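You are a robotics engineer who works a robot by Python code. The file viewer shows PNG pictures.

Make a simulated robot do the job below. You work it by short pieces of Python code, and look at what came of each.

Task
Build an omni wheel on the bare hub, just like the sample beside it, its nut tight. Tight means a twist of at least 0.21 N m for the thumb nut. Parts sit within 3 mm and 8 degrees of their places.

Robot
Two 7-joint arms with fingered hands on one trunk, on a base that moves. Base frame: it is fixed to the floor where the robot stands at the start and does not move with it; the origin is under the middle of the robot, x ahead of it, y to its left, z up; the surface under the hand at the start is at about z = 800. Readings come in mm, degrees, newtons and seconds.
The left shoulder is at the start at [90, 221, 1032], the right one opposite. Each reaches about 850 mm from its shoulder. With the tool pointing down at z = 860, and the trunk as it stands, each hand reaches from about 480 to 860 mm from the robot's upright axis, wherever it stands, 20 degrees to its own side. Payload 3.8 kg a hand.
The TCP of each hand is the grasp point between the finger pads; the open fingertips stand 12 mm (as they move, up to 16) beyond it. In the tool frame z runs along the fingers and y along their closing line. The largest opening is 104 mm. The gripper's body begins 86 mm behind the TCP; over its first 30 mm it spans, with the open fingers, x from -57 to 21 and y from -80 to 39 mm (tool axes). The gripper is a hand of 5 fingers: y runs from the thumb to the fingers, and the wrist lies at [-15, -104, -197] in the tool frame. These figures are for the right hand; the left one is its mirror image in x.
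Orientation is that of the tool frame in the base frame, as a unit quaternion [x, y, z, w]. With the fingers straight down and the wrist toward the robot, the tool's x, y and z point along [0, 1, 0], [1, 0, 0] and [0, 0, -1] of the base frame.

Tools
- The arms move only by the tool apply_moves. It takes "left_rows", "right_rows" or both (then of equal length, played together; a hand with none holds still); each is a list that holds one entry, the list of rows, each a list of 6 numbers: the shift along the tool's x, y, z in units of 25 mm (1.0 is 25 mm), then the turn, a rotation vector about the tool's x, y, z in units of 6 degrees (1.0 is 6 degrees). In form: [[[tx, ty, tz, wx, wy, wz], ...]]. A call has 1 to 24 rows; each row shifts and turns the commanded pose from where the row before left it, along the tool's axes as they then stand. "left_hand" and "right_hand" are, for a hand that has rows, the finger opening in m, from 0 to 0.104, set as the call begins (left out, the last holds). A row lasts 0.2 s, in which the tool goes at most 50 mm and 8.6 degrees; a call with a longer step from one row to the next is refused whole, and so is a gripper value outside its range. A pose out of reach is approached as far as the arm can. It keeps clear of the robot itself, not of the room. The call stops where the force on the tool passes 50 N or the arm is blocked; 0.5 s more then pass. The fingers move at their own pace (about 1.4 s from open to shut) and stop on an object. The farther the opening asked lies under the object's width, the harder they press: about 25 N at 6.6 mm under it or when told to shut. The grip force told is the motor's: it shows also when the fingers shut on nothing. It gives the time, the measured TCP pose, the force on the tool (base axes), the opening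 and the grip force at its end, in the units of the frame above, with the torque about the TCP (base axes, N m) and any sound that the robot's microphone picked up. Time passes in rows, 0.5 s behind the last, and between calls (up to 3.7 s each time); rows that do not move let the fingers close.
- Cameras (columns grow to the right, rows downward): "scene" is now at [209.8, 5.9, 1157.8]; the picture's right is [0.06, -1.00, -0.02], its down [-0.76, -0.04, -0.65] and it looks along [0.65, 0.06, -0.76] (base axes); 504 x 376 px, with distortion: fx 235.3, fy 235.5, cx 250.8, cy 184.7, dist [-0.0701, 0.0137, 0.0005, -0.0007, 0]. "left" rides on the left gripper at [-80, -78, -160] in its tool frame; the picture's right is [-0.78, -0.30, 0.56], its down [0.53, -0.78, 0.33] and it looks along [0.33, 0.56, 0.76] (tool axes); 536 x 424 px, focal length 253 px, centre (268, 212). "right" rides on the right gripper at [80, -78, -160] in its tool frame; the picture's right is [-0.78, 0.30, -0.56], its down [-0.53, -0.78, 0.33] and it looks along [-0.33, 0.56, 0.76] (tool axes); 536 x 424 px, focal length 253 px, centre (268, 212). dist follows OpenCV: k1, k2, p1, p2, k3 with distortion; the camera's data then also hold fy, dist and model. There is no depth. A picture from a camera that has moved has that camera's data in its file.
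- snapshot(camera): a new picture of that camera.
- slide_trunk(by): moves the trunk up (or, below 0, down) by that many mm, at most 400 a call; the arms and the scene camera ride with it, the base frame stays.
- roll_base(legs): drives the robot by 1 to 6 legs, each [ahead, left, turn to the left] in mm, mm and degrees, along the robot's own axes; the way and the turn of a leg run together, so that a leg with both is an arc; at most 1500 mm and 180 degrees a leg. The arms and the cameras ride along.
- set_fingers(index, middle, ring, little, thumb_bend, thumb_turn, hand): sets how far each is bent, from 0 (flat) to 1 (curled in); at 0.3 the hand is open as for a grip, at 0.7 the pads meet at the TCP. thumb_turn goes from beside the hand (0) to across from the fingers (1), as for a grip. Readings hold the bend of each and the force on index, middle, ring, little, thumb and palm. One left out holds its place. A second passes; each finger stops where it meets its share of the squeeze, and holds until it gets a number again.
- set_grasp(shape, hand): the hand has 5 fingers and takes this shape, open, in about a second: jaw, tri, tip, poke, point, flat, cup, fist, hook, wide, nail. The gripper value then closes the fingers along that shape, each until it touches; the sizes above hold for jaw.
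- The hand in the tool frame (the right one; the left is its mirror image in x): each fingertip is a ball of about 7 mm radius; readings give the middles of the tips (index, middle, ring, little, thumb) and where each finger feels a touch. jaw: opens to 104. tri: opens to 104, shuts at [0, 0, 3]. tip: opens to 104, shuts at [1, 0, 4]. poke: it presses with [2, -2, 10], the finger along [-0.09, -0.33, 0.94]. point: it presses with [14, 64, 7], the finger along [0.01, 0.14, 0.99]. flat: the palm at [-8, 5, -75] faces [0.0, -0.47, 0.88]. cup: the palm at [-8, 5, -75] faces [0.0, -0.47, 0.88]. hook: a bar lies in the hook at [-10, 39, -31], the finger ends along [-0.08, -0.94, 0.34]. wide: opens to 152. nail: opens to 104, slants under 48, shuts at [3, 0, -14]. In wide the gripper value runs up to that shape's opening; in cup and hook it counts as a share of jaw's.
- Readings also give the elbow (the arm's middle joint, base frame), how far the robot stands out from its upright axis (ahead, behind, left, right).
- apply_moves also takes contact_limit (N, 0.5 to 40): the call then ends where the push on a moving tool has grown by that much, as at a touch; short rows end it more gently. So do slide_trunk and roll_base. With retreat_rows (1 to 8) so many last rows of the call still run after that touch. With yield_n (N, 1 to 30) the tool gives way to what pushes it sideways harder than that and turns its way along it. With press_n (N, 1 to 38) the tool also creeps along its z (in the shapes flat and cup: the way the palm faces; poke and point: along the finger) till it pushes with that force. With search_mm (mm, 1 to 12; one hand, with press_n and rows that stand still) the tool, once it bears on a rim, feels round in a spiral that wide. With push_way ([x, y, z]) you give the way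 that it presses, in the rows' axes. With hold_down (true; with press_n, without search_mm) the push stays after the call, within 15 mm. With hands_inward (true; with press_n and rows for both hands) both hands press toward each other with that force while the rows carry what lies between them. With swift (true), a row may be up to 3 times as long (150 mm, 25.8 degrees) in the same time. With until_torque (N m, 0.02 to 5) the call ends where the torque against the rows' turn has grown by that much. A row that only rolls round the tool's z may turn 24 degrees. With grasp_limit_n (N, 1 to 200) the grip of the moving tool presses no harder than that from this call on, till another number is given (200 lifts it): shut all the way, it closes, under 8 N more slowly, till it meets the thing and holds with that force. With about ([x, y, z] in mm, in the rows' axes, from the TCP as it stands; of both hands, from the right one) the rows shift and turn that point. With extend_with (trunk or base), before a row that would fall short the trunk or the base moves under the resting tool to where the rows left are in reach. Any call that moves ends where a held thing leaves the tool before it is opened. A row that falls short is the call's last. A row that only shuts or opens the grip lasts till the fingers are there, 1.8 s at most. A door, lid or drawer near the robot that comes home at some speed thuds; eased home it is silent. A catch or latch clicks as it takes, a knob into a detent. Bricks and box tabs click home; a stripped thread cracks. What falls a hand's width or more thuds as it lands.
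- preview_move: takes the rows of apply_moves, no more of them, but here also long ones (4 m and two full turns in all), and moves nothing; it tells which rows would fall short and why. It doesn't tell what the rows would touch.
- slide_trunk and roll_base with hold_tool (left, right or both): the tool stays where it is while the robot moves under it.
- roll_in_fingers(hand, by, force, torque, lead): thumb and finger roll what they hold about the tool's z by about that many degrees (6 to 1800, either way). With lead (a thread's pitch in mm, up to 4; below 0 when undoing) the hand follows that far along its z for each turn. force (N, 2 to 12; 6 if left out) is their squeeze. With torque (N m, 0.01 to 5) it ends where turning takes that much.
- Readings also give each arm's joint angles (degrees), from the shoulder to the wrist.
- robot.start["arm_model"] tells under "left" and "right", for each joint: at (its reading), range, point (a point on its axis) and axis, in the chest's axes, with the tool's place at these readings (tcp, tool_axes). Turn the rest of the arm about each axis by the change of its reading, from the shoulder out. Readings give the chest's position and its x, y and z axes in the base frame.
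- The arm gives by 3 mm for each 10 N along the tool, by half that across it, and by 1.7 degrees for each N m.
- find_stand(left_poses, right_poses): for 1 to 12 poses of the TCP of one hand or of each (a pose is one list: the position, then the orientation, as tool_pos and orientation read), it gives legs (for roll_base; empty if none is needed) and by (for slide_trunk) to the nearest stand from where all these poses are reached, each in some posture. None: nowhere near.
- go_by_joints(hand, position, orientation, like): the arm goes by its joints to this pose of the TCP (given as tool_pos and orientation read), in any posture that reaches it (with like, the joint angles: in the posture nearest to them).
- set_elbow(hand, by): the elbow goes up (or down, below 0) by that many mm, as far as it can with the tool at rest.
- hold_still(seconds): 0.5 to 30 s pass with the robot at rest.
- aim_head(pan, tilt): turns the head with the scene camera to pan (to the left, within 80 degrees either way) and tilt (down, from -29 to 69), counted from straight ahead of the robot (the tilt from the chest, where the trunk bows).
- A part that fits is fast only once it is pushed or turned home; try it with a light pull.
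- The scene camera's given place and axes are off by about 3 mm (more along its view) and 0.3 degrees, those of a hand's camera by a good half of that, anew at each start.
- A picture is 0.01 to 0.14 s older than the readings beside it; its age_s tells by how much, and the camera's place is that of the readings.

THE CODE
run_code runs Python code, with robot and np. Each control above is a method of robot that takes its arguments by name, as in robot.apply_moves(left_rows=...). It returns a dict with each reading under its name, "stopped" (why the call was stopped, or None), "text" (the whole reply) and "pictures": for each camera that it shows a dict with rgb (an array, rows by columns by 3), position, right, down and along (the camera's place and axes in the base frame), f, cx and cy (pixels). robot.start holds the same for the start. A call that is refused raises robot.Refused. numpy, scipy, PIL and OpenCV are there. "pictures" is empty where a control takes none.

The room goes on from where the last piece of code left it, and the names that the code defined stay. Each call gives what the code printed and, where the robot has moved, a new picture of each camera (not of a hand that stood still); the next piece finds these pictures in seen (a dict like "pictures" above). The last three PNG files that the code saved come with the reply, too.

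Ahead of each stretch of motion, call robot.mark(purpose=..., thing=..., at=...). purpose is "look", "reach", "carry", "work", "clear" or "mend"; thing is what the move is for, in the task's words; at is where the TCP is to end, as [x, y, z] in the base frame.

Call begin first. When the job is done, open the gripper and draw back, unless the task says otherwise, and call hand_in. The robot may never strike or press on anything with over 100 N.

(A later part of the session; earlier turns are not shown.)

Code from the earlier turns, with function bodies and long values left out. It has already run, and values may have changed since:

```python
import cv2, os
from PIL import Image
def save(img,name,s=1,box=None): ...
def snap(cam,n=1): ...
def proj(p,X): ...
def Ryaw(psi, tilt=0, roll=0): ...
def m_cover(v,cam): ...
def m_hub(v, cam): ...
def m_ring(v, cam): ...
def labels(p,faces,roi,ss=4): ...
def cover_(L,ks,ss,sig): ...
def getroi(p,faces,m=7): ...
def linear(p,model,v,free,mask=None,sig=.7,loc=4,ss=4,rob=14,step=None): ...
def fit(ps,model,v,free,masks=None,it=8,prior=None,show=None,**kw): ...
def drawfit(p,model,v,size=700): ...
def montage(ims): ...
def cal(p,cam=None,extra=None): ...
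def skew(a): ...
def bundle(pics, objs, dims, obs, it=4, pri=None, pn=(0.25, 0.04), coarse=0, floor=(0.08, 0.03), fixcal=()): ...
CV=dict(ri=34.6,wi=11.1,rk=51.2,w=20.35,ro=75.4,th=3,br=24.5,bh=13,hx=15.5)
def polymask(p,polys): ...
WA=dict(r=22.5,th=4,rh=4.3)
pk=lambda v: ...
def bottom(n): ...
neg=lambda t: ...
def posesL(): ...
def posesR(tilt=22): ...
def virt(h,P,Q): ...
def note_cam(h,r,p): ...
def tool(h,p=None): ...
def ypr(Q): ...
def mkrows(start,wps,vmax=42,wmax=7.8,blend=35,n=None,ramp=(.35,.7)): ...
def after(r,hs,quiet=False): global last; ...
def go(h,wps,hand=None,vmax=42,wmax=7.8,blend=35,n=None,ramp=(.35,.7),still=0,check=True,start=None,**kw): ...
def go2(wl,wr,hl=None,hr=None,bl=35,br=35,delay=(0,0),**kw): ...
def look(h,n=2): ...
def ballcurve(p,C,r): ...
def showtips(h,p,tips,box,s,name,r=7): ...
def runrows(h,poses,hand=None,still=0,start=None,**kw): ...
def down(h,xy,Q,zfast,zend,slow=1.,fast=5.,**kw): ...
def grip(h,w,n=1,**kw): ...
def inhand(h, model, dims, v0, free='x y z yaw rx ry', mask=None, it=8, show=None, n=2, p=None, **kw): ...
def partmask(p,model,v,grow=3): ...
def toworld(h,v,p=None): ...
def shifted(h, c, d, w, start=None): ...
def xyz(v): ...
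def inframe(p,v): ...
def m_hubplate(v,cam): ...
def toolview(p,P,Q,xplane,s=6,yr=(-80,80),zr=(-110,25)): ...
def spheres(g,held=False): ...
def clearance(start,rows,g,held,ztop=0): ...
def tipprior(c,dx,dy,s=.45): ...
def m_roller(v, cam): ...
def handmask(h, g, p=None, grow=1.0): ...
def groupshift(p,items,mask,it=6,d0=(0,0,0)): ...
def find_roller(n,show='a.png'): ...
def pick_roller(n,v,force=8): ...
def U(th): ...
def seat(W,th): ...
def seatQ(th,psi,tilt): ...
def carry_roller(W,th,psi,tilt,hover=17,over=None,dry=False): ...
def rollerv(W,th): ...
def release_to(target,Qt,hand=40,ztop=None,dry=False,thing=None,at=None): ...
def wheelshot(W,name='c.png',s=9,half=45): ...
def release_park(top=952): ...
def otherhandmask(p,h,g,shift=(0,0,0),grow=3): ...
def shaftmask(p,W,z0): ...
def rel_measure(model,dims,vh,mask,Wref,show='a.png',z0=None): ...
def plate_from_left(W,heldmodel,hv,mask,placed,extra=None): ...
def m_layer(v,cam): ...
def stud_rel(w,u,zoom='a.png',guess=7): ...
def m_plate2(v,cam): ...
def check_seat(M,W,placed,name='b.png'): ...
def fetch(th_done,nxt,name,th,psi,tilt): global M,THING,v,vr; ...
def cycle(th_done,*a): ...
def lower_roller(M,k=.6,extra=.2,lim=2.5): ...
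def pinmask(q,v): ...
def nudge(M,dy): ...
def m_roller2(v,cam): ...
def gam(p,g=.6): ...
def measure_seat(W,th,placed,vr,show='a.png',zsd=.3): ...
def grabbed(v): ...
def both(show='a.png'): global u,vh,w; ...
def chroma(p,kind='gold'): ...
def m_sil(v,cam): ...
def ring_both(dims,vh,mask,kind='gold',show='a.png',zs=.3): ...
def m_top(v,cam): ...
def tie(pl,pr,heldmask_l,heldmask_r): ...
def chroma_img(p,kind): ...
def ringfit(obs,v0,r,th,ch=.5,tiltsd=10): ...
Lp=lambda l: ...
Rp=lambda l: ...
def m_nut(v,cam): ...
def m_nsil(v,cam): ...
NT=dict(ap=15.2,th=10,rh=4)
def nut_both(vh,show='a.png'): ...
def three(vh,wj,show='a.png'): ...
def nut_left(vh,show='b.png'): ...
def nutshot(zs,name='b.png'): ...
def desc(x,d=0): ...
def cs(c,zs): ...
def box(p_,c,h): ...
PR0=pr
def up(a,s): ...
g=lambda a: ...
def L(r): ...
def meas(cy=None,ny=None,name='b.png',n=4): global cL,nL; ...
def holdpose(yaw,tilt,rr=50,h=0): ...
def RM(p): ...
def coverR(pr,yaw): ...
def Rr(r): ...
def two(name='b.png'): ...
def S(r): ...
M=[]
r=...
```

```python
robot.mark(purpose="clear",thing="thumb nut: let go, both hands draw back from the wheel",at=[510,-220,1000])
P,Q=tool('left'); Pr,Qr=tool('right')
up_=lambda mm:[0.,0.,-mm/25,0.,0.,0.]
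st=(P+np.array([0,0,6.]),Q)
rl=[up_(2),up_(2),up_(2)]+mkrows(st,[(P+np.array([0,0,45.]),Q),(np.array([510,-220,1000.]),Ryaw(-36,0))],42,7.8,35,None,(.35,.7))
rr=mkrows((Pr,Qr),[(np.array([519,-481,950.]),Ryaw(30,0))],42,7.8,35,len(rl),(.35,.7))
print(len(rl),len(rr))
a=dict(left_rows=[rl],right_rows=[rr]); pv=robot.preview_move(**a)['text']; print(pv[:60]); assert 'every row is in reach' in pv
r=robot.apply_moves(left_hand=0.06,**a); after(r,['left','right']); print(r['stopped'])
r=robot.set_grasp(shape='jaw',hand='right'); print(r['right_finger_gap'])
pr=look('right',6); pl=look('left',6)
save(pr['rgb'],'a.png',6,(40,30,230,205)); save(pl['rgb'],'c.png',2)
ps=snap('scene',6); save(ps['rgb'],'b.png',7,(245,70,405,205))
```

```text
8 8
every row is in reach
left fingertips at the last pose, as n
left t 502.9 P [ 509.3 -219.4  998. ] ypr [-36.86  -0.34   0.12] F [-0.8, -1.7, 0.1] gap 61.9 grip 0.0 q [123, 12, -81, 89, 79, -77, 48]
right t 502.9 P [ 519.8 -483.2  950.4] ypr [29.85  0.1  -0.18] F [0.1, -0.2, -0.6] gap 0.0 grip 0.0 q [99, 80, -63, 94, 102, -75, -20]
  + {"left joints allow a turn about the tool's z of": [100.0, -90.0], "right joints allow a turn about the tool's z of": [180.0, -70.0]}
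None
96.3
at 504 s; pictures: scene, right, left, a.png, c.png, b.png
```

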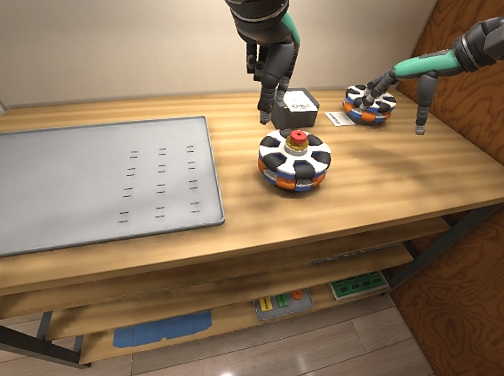

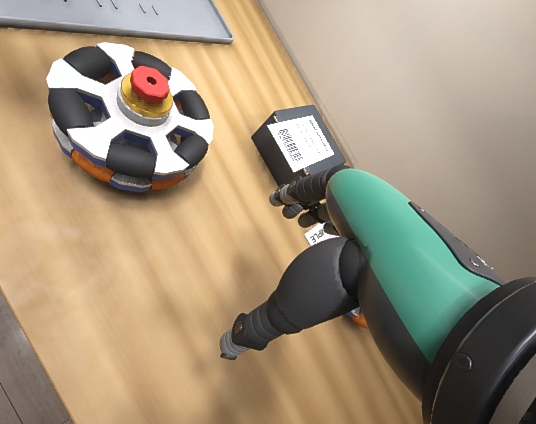

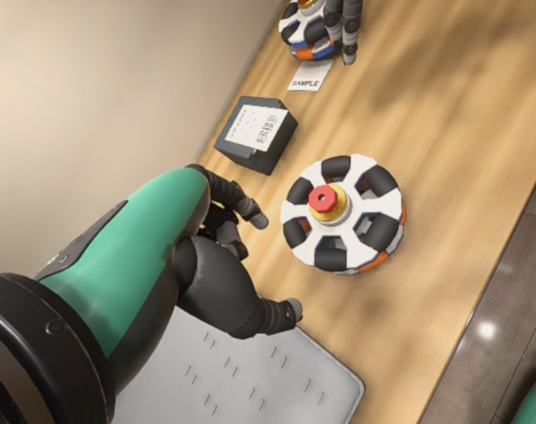

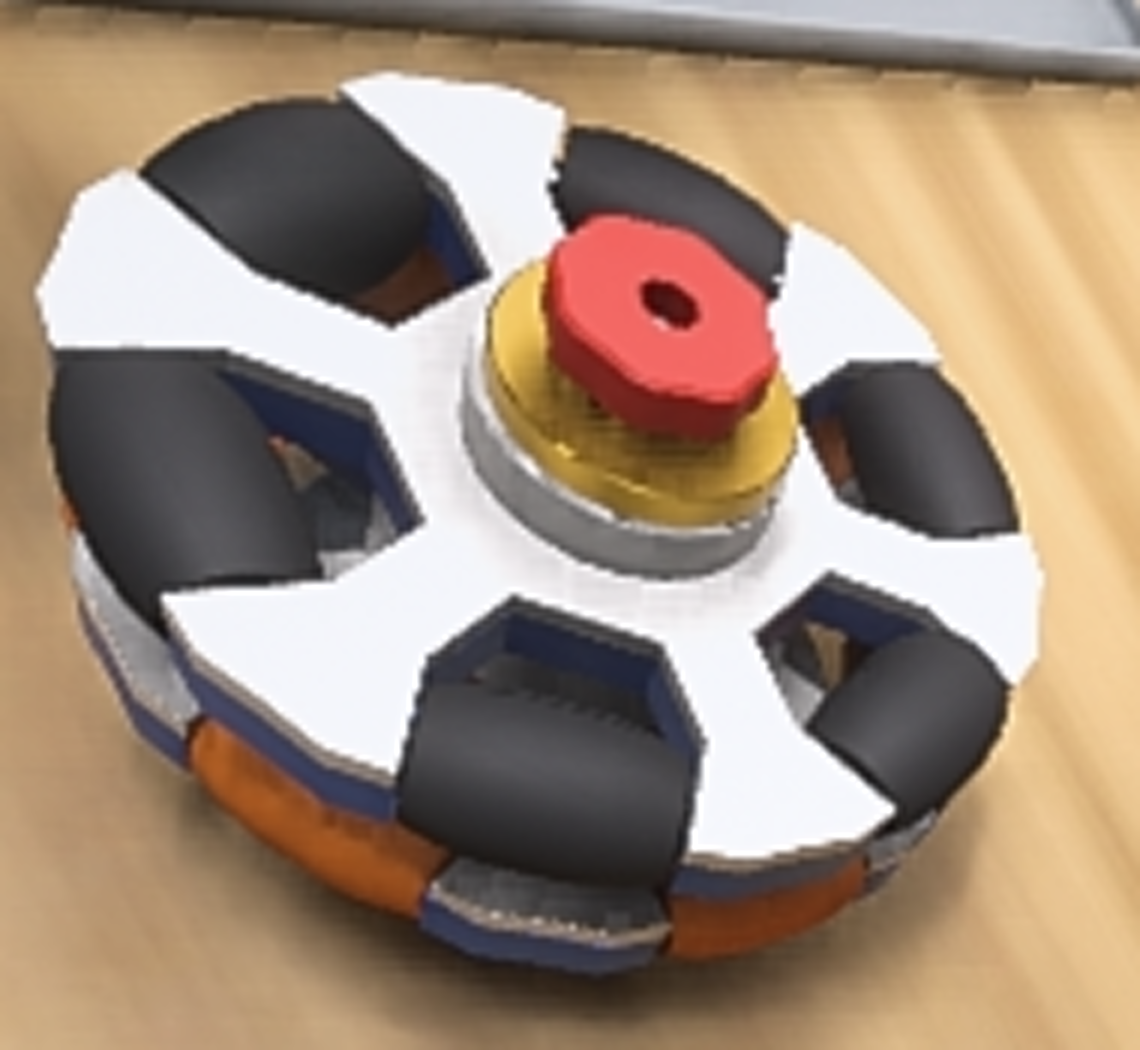

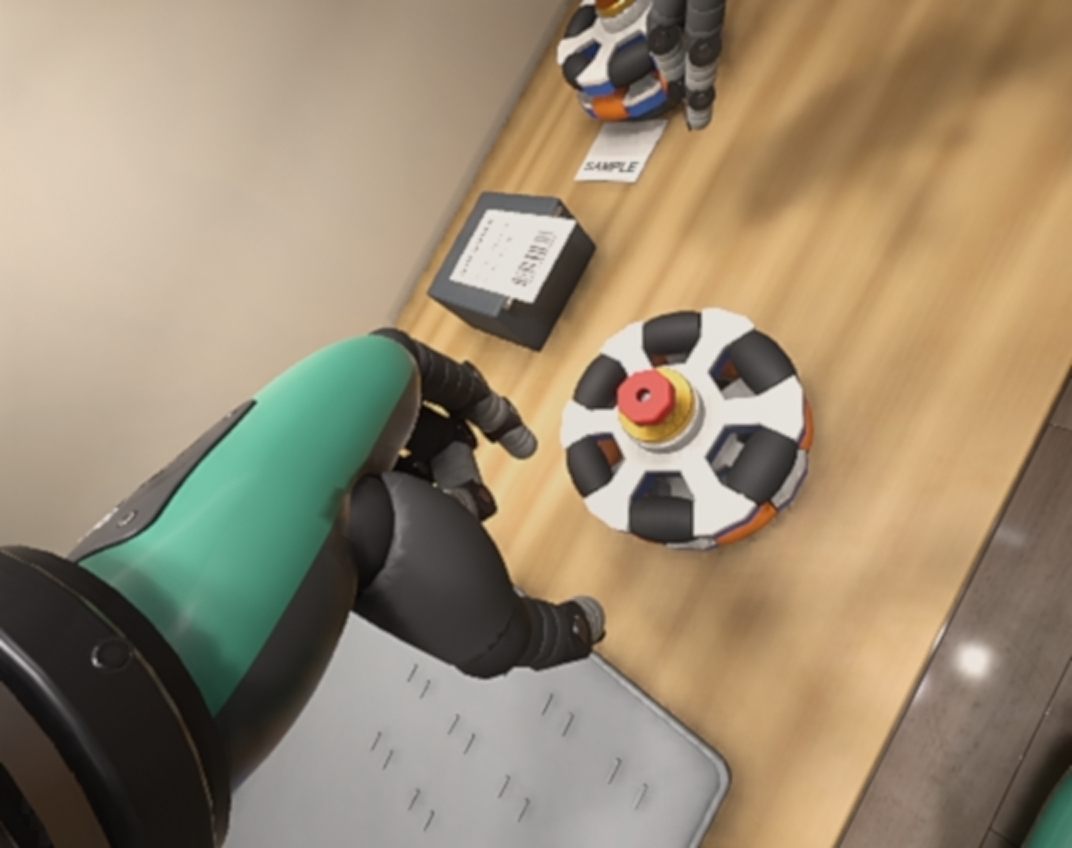

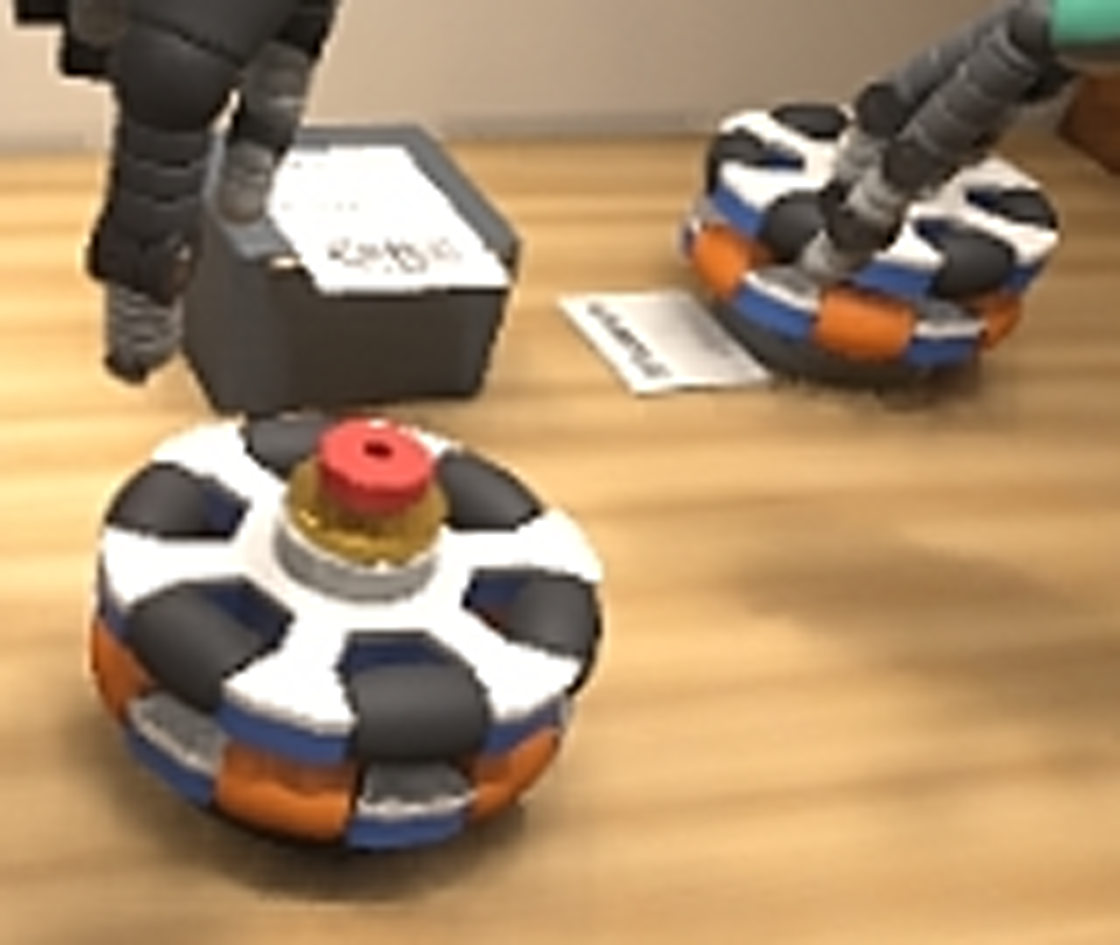

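```python
w=dict(NT,x=544,y=-298,z=913.5,yaw=0); ring=dict(WA,x=544,y=-298,z=897,yaw=0)
def cov(p,yaw,extra=1):
    m=partmask(p,m_nut,w,6)*partmask(p,m_ring,ring,3)*extra
    c=fit([p],m_cover,dict(CV,x=544,y=-298,z=877,yaw=yaw),'x y z yaw rx ry',[m],it=16); print(c['_txt']); return c
cF=cov(pr,-7); cFl=cov(pl,-7)
m0=np.ones(PR0['rgb'].shape[:2],np.uint8); m0[:100,125:]=0
c0=cov(PR0,-2.8,m0)
nF=fit([pr],m_nut,dict(NT,x=cF['x'],y=cF['y'],z=cF['z']+36.5,yaw=-23),'x y z yaw',it=12); print('nut',nF['_txt'])
def rect(p,c,z,half=90,s=5):
    xs=np.arange(half*s,-half*s,-1)/s; X,Y=np.meshgrid(xs,xs,indexing='ij')
    Pts=np.c_[X.ravel()+c['x'],Y.ravel()+c['y'],np.full(X.size,z-877+c['z'])]
    uv=proj(p,Pts).reshape(X.shape+(2,)).astype(np.float32)
    im=cv2.remap(np.asarray(p['rgb']).astype(np.uint8),uv[...,0],uv[...,1],cv2.INTER_CUBIC); return im
def polar(p,c,z,r0,r1,a0,a1):
    A_,R_=np.meshgrid(np.radians(np.arange(a0,a1,0.1)),np.arange(r0,r1,0.125))
    Pts=np.c_[(R_*np.cos(A_)).ravel()+c['x'],(R_*np.sin(A_)).ravel()+c['y'],np.full(A_.size,z-877+c['z'])]
    uv=proj(p,Pts).reshape(A_.shape+(2,)).astype(np.float32)
    im=cv2.remap(np.asarray(p['rgb']).astype(np.uint8),uv[...,0],uv[...,1],cv2.INTER_CUBIC)
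    im=(255*(im/255.)**0.6).astype(np.uint8)
    for a in range(a0,a1,10): im[:10,int((a-a0)*10)]=(0,255,0)
    return im
Image.fromarray(np.vstack([polar(p_,c_,845.9,62,84,-205,-75) for p_,c_ in((PR0,c0),(pr,cF))]+[polar(p_,c_,820,22,58,-270,-140) for p_,c_ in((PR0,c0),(pr,cF))])).save('a.png')
Image.fromarray(np.hstack([(255*(rect(p_,c_,819,65,5)/255.)**0.5).astype(np.uint8) for p_,c_ in((PR0,c0),(pr,cF))])).save('b.png')
save(pl['rgb'],'c.png',7,(270,145,420,285))
```

```text
x=543.76(0.06) y=-298.12(0.09) z=876.67(0.12) yaw=-7.60(0.04) rx=-0.39(0.06) ry=-0.18(0.06) err [14.5] last 0.06
x=543.56(0.06) y=-297.91(0.04) z=876.28(0.11) yaw=-7.28(0.04) rx=0.23(0.11) ry=0.03(0.11) err [12.2] last 0.05
x=544.04(0.06) y=-297.54(0.08) z=877.62(0.11) yaw=-3.13(0.05) rx=-0.35(0.06) ry=-0.24(0.08) err [14.8] last 0.02
nut x=542.51(0.25) y=-299.80(0.30) z=914.22(0.36) yaw=-20.64(0.63) err [13.7] last 0.02
at 504 s; pictures: a.png, b.png, c.png
```

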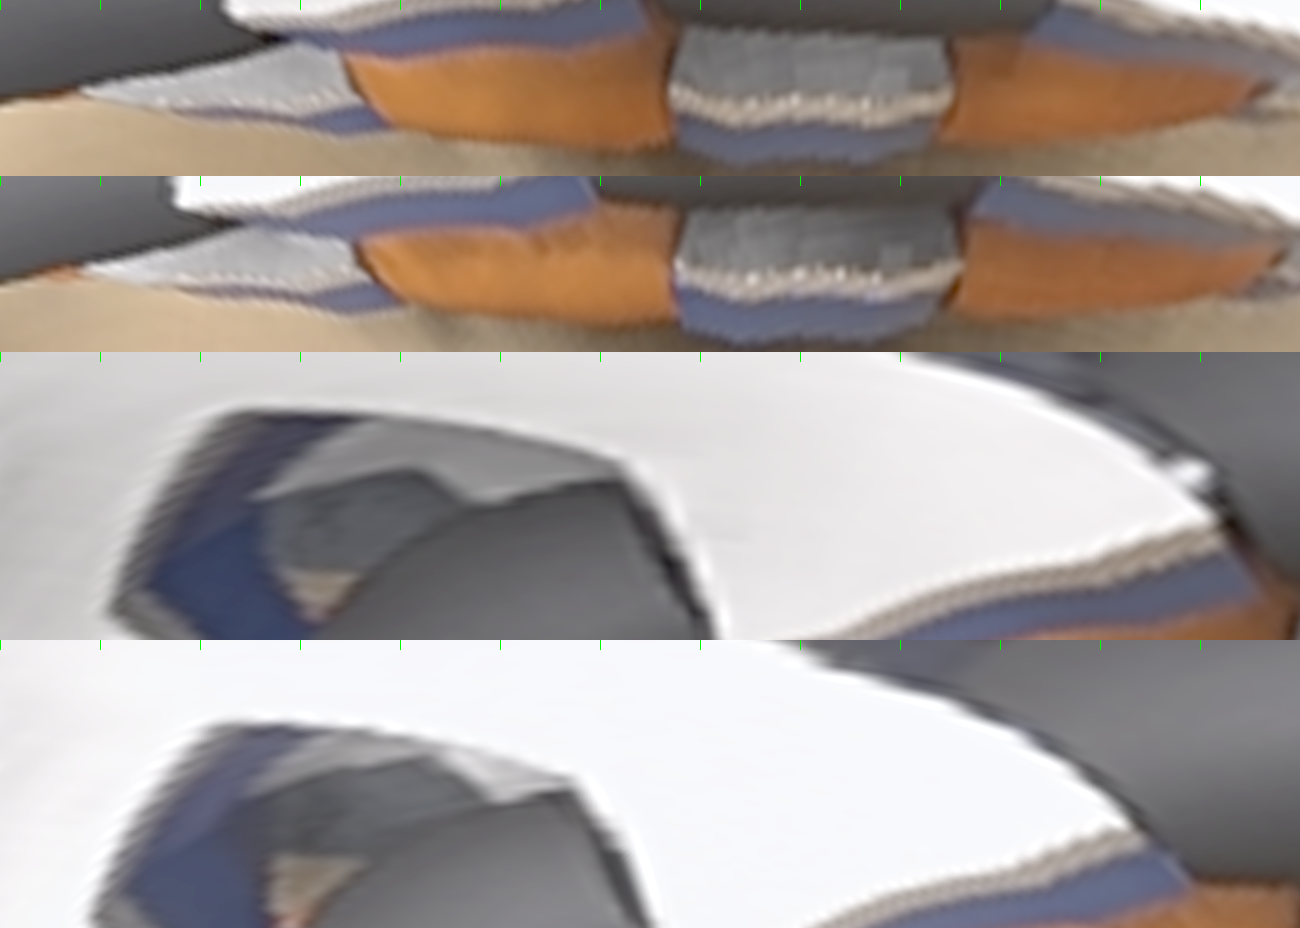

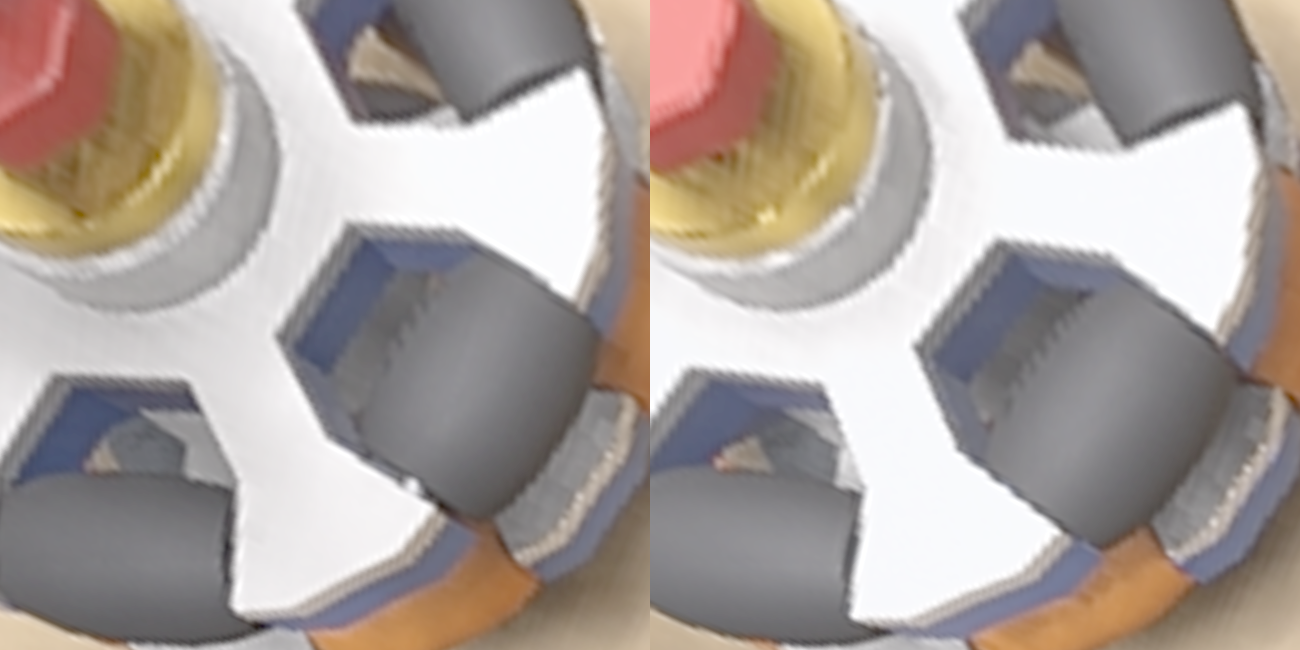

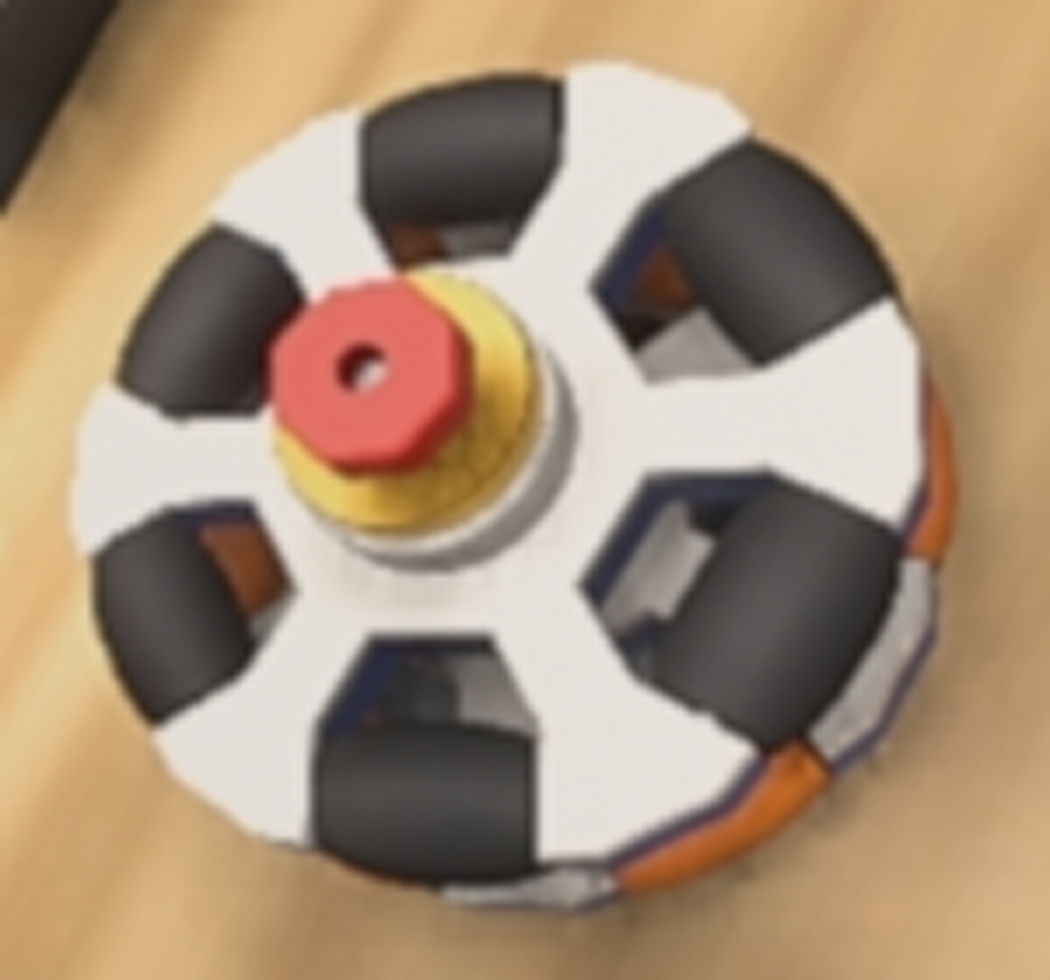

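Request:
hand_in()

```text
Handed in.
```

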